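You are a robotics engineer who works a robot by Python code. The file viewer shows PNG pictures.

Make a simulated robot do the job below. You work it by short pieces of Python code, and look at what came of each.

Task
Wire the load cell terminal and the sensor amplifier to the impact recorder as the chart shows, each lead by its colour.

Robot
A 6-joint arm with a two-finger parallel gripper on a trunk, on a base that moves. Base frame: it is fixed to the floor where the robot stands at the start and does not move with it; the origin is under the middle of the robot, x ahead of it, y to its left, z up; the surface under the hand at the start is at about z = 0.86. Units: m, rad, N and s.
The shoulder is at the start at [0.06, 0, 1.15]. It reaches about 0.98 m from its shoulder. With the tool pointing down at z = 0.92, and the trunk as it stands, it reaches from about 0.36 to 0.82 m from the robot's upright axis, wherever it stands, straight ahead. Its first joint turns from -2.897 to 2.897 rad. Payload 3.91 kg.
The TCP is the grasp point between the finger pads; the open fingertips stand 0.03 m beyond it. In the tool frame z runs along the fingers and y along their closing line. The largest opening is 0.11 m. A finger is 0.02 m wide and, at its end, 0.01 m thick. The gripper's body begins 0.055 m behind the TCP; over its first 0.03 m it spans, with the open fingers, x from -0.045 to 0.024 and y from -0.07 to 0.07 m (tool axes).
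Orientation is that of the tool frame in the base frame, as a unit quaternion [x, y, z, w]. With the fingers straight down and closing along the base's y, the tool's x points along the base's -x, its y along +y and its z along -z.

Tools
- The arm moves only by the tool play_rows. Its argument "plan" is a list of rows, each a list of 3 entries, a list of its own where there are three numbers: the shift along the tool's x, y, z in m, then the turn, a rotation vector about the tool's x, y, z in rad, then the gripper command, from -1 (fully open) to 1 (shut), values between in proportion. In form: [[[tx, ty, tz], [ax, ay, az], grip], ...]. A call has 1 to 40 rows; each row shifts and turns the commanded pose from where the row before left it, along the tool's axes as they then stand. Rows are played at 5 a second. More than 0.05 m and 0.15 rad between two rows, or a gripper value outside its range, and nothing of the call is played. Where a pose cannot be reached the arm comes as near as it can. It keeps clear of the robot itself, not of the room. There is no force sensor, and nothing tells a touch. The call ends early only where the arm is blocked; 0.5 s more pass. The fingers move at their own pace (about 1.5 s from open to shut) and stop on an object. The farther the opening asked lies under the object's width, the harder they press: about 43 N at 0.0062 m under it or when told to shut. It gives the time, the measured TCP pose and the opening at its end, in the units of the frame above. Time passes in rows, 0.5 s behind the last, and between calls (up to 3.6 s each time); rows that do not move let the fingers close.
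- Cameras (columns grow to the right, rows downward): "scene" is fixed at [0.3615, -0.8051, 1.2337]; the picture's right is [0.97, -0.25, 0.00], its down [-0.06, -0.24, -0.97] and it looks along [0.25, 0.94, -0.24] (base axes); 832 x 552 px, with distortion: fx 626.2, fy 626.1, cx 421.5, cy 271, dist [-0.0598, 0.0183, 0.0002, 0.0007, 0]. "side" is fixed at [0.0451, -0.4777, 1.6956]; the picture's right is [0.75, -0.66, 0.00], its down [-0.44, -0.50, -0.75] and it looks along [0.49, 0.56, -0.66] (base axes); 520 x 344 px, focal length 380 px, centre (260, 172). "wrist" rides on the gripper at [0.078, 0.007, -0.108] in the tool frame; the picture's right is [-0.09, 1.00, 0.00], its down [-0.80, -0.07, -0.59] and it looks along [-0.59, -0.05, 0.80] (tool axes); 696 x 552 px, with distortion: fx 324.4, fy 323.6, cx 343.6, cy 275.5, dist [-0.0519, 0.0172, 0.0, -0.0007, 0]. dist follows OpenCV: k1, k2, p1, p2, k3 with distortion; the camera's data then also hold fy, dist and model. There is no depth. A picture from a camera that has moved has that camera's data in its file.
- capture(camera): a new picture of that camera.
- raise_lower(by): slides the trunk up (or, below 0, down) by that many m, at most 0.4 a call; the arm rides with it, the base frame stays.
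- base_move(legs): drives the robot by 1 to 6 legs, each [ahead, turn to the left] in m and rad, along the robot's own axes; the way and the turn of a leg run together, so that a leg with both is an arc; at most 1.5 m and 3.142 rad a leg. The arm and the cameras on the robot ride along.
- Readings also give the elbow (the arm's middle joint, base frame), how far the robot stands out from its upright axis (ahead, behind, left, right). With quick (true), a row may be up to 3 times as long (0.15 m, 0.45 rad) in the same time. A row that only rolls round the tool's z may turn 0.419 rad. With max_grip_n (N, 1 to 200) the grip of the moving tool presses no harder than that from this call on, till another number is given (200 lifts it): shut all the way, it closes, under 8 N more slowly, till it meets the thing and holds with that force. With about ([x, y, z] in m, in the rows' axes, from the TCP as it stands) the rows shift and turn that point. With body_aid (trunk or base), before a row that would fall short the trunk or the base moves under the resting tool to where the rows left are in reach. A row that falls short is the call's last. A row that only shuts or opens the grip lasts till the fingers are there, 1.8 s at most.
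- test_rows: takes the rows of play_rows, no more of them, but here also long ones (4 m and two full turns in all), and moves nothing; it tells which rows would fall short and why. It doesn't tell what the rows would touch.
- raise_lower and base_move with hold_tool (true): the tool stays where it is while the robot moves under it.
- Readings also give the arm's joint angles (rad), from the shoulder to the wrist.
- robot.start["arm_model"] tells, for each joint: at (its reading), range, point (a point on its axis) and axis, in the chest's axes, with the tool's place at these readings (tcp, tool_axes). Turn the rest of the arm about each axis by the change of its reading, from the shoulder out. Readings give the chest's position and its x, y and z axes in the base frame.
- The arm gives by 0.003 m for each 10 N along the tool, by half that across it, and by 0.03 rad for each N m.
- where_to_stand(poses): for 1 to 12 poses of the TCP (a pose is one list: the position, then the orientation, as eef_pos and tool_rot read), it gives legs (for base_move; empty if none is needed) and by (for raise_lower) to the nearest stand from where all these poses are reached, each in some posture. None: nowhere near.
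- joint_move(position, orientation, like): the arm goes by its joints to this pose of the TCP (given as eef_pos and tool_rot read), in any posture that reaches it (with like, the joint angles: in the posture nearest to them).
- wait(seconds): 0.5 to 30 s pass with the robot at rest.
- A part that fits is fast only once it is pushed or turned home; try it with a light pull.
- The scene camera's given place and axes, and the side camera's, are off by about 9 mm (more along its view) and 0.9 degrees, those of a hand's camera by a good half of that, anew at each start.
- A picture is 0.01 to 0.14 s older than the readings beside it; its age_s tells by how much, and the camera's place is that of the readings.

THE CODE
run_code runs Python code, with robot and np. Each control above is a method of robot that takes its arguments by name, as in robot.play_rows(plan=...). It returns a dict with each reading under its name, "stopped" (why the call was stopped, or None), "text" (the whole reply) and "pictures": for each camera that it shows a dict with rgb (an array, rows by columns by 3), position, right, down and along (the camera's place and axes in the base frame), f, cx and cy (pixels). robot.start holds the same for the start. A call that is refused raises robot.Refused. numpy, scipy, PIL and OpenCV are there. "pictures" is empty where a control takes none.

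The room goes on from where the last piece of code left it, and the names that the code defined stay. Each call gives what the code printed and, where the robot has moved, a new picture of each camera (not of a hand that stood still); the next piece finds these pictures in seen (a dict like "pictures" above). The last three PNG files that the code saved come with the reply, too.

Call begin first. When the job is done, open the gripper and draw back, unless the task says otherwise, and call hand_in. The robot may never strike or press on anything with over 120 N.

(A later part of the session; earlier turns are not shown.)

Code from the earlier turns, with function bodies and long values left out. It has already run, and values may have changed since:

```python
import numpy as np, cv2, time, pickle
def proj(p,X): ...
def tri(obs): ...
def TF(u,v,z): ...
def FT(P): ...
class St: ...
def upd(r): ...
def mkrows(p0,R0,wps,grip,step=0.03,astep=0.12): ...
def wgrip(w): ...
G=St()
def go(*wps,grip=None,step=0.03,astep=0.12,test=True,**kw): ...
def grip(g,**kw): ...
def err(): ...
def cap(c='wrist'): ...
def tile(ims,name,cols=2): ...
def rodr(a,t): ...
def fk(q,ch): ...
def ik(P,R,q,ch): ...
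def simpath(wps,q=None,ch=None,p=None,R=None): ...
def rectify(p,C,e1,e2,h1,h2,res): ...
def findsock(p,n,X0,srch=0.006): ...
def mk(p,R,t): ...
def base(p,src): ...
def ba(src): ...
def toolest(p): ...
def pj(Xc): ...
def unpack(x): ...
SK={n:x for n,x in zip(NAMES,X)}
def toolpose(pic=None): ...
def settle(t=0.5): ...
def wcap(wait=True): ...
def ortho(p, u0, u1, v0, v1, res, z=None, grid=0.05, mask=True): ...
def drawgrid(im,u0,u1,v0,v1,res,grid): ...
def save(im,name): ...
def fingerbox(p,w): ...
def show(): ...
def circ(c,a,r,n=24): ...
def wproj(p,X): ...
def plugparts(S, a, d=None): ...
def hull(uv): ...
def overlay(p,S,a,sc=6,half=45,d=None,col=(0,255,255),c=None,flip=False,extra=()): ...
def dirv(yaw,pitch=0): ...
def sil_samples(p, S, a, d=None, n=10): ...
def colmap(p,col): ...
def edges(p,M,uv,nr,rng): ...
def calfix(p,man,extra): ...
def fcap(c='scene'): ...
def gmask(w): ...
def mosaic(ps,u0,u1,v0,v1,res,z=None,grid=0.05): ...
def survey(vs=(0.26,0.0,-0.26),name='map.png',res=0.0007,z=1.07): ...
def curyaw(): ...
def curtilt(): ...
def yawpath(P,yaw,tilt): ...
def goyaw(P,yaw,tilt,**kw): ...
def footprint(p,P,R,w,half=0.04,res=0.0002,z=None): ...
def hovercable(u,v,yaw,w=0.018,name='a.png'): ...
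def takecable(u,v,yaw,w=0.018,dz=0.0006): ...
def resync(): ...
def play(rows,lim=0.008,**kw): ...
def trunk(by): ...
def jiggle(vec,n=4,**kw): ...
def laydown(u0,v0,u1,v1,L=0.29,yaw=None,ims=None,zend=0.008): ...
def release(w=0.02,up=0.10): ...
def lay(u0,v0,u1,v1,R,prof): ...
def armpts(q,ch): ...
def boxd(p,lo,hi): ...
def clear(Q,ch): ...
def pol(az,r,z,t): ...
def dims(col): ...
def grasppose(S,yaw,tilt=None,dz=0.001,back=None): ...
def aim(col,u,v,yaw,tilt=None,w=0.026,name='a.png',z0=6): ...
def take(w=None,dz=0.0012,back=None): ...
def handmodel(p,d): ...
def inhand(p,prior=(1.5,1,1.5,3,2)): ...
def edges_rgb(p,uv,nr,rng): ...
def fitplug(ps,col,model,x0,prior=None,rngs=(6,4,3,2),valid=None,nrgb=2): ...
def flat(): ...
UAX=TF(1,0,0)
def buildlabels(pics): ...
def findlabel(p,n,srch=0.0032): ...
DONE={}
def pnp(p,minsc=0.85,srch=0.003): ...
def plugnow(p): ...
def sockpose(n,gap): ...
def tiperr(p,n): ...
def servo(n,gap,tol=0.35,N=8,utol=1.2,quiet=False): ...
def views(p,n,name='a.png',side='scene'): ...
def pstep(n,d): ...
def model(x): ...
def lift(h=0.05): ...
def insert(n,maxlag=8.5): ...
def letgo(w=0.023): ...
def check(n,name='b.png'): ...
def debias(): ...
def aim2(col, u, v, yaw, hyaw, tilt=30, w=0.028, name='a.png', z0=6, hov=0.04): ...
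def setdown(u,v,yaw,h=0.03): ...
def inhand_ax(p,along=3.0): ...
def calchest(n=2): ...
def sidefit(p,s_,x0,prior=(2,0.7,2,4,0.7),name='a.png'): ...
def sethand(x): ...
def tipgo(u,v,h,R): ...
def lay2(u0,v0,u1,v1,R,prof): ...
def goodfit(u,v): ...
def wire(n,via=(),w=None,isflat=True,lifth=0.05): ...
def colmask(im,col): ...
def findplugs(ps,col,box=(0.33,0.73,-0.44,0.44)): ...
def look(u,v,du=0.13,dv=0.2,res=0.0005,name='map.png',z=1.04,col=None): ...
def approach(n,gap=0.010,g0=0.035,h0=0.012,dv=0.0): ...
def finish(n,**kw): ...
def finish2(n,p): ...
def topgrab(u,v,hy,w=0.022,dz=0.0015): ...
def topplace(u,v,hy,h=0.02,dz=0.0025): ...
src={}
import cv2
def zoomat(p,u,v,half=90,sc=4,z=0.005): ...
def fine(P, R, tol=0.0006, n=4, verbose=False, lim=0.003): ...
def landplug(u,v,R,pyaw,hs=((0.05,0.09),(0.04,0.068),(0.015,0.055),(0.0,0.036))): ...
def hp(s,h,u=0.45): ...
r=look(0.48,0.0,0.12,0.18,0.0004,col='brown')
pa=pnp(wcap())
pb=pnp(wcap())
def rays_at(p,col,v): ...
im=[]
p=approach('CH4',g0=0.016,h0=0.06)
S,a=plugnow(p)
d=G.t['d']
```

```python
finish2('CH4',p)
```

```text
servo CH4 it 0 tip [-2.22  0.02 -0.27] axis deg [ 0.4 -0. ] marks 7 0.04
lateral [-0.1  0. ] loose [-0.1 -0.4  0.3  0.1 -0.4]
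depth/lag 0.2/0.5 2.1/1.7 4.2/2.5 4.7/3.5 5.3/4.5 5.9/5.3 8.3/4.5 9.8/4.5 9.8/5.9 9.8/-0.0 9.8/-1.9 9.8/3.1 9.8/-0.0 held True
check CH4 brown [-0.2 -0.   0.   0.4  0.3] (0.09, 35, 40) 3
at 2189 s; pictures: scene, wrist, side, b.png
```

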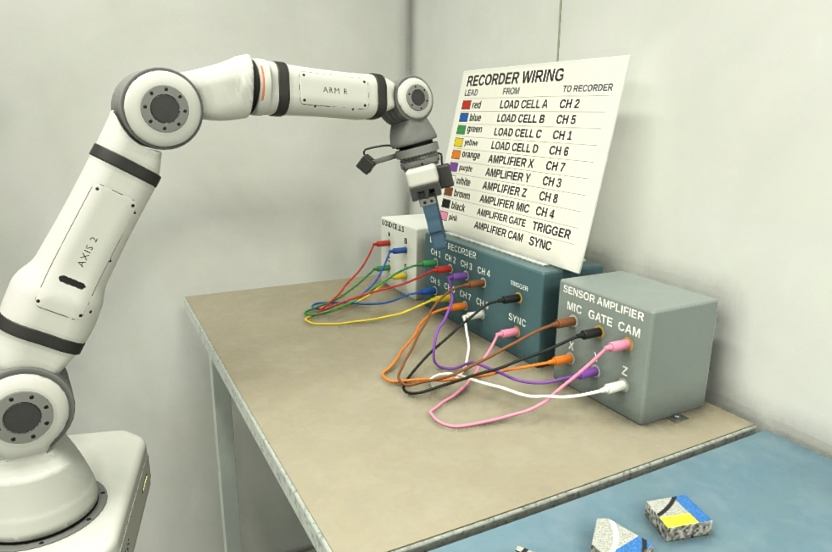

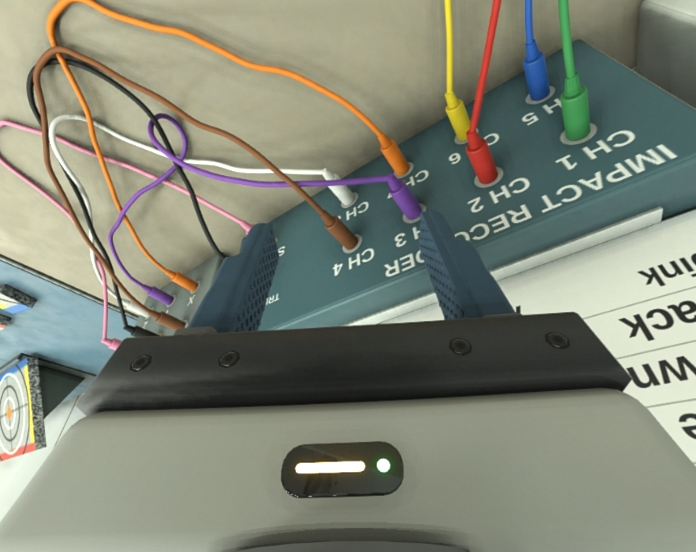

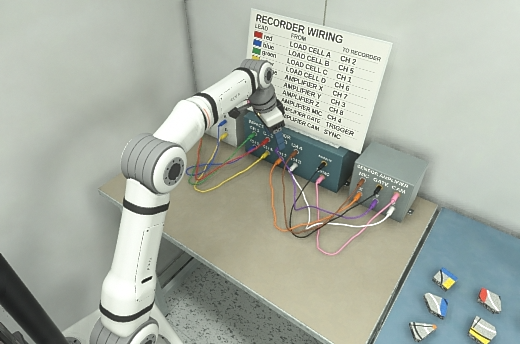

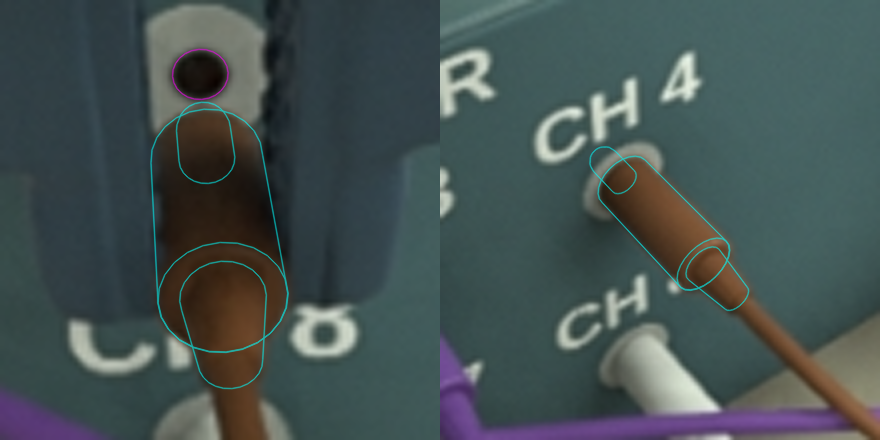

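```python
cols=[('A','C'),('B','D'),('CH1','CH5'),('CH2','CH6'),('CH3','CH7'),('CH4','CH8'),('TRIG','SYNC'),('MIC','X'),('GATE','Y'),('CAM','Z')]
go((np.r_[G.cp[:2],1.07]-UAX*0.02,G.cR))
RES={};up=[];lo=[]
for pair in cols:
    v=FT(SK[pair[0]])[1];sg=1 if v>0.1 else -1
    goyaw(TF(0.66,v-sg*0.04,1.056),sg*30,15,grip=wgrip(0.08));p=pnp(wcap())
    for n,L in zip(pair,(up,lo)):
        col=DONE[n];d=dims(col)
        def model(x): return SK[n]+TF(*x[:3])*1e-3,dirv(x[3],x[4]),d
        x,q=fitplug([p],col,model,[0,0,0,0,0],prior=[3,.2,.2,3,3],rngs=(3,2));RES[n]=x
        print(n,col,np.round(x,1),q,p['nob'])
        im=overlay(p,SK[n],UAX,sc=4,half=36,d=d,flip=True).copy();cv2.putText(im,n+' '+col,(4,18),0,0.6,(255,255,0),2);L.append(im)
tile(up[:5]+lo[:5],'a.png',5);tile(up[5:]+lo[5:],'b.png',5)
```

```text
A red [ 0.1 -0.  -0.  -0.   0.5] (0.09, 36, 40) 2
C green [ 0.5 -0.  -0.   0.5  0. ] (0.15, 34, 40) 2
B blue [ 0.  -0.  -0.  -0.1  0.4] (0.05, 35, 40) 6
D yellow [-0.7  0.   0.  -0.5  0.2] (0.14, 29, 40) 6
CH1 green [ 0.  -0.   0.  -0.2 -0.4] (0.09, 33, 40) 3
CH5 blue [-0.3  0.   0.  -0.8 -0.2] (0.15, 36, 40) 3
CH2 red [ 0.  -0.   0.   1.3 -0.5] (0.11, 37, 40) 5
CH6 yellow [-0.1 -0.   0.   0.5 -0.6] (0.26, 27, 40) 5
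CH3 purple [ 0.   0.   0.   0.9 -0.1] (0.11, 31, 40) 5
CH7 orange [-0.2 -0.   0.   1.3 -0.2] (0.18, 29, 40) 5
CH4 brown [-0.2  0.   0.   0.5  0.4] (0.12, 37, 40) 3
CH8 white [ 2.4 -0.   0.   1.1 -0.7] (0.25, 27, 40) 3
TRIG black [-0.3  0.  -0.  -0.4  0.3] (0.1, 37, 40) 3
SYNC pink [-0.4 -0.   0.   1.2 -0.2] (0.18, 33, 40) 3
MIC brown [ 0.1 -0.   0.   0.3  0.4] (0.08, 36, 40) 5
X orange [ 0.  -0.   0.   0.8  0.1] (0.07, 37, 40) 5
GATE black [-0.1  0.  -0.   0.2  0.3] (0.11, 36, 40) 5
Y purple [-0.   0.   0.  -0.3  0.4] (0.13, 32, 40) 5
CAM pink [-0.5 -0.   0.   1.  -0.1] (0.15, 26, 40) 2
Z white [-0.5 -0.   0.  -0.5  0.2] (0.19, 30, 40) 2
at 2206 s; pictures: scene, wrist, side, a.png, b.png
```

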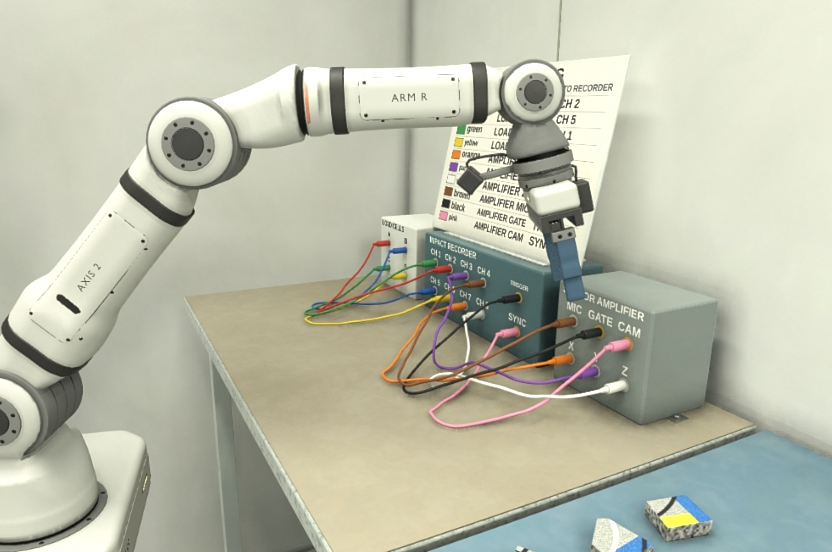

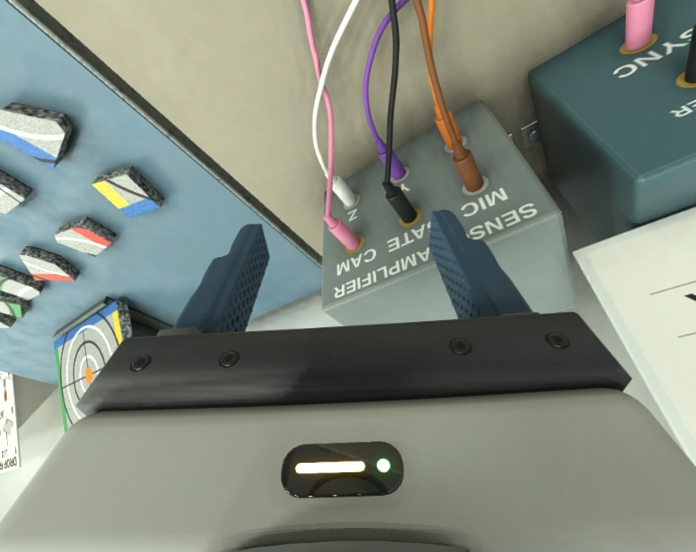

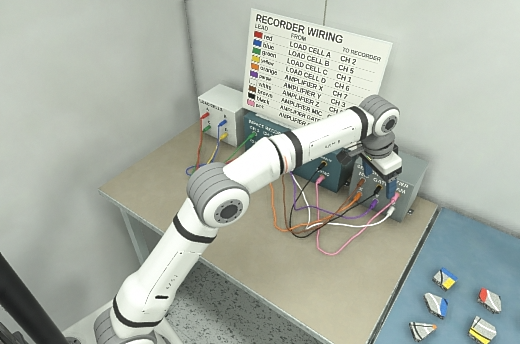

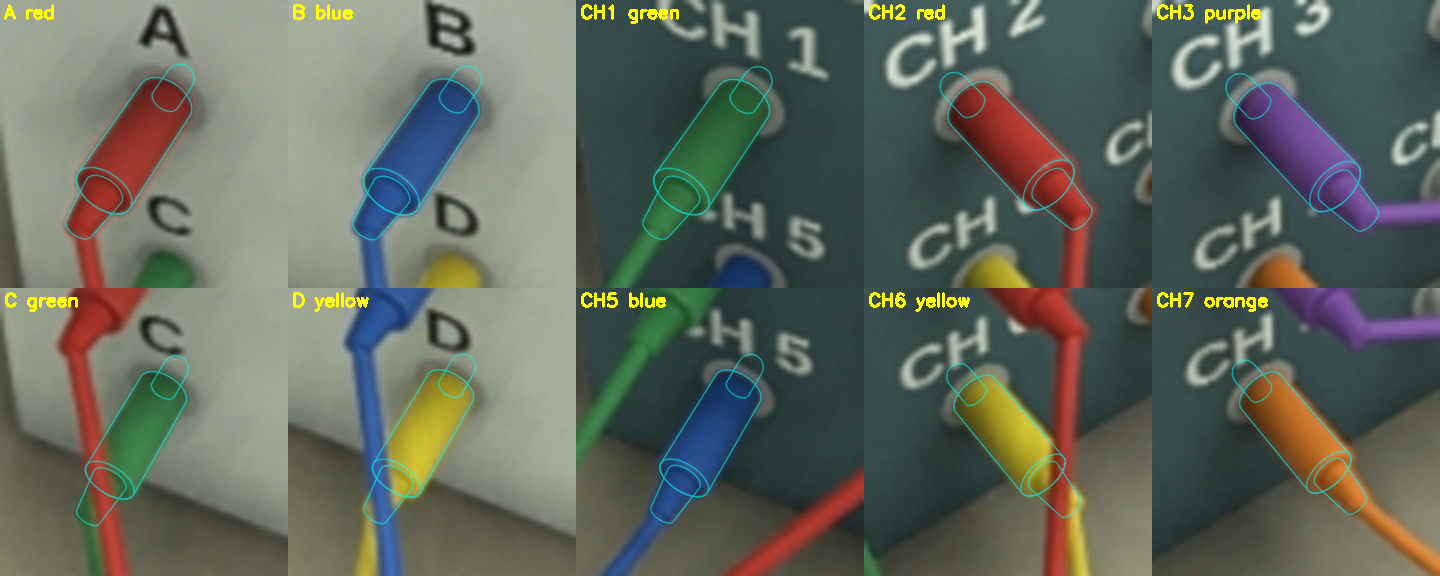

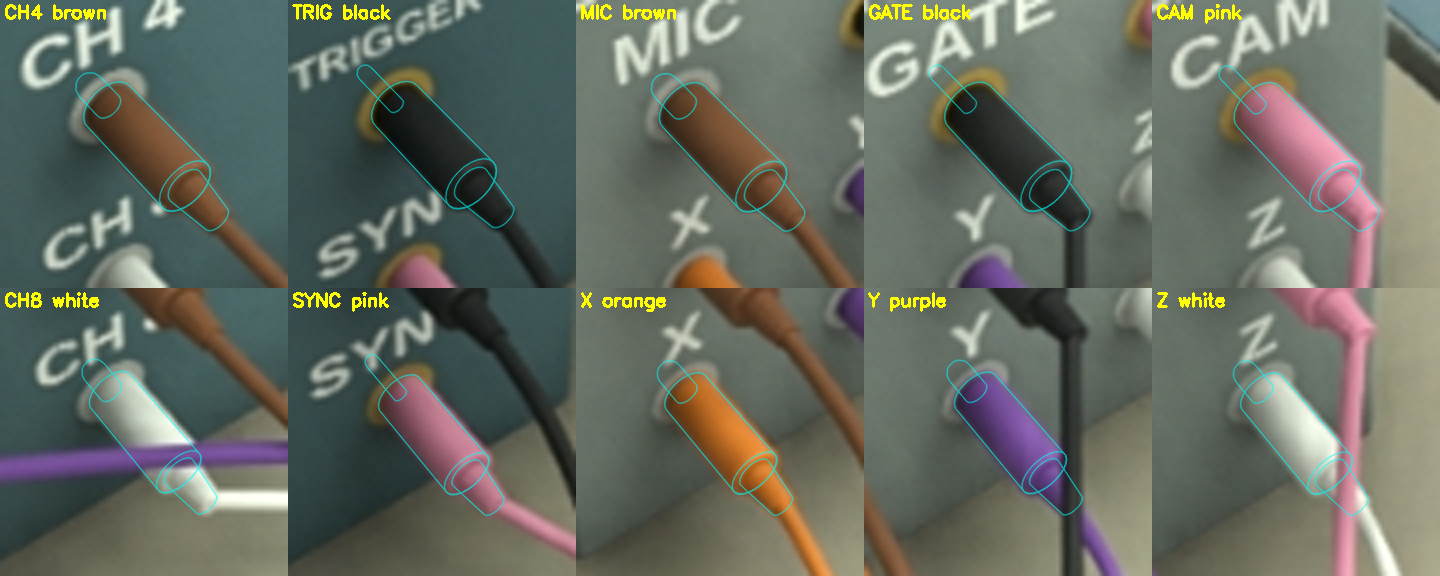

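```python
go((TF(0.56,-0.28,1.12),G.cR),grip=-1)
goyaw(TF(0.45,0.0,1.17),0,10,grip=-1);grip(-1)
robot.wait(seconds=5)
c=cap('scene');print(G.w,FT(G.p))
save(cv2.resize(c['rgb'][45:440,280:730],None,fx=2.5,fy=2.5,interpolation=cv2.INTER_CUBIC),'a.png')
```

```text
0.1098 [0.4475 0.0045 1.1697]
at 2215 s; pictures: scene, wrist, side, a.png
```

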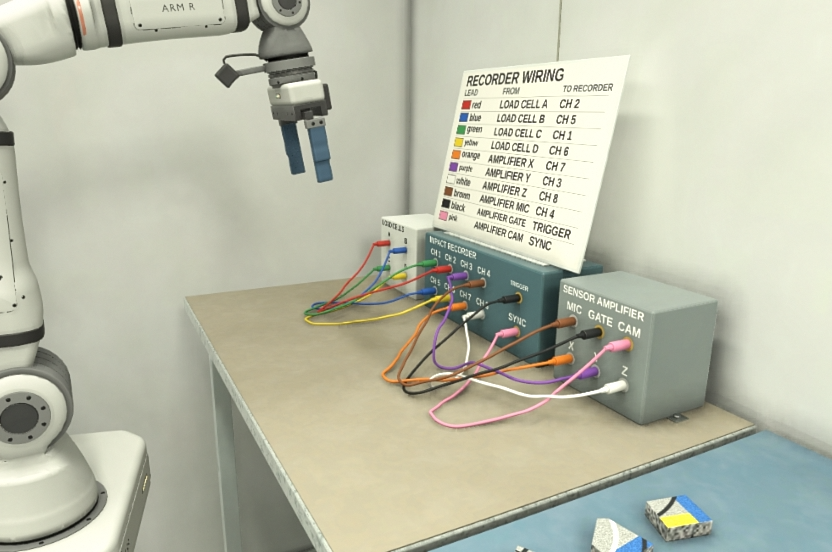

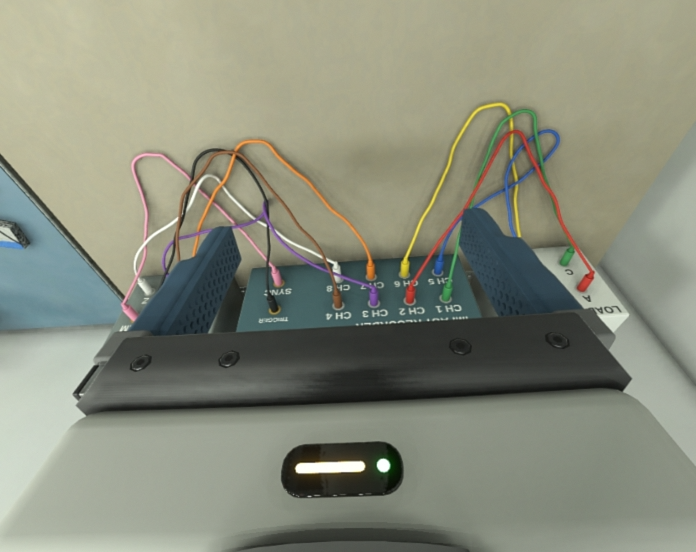

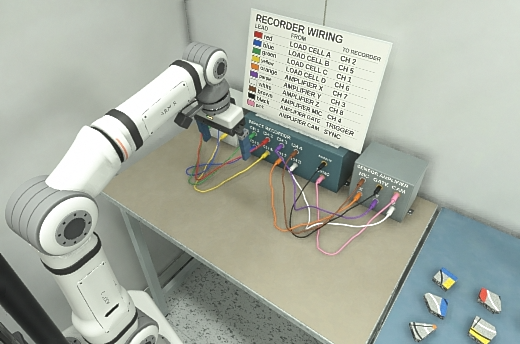

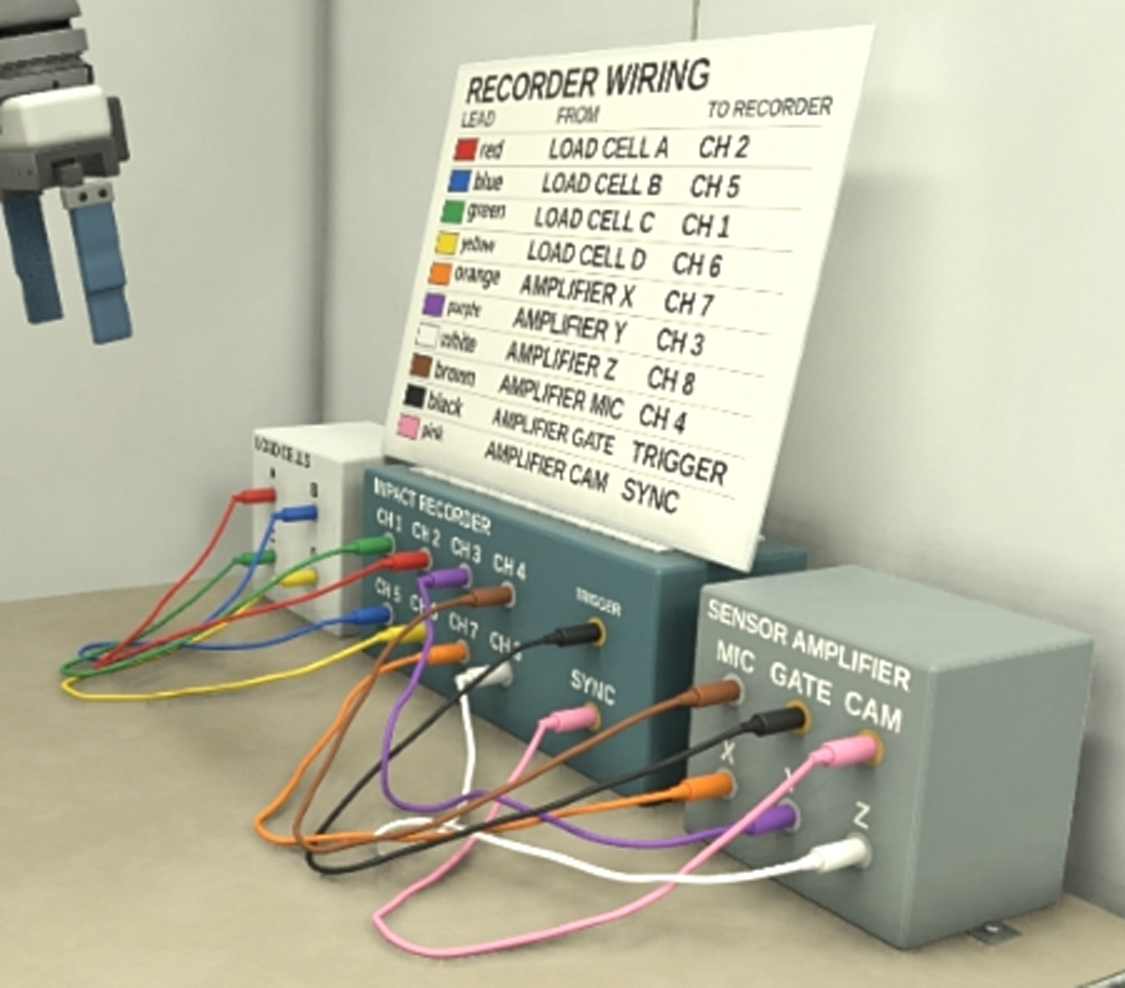

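Request:
hand_in()

```text
Handed in.
```

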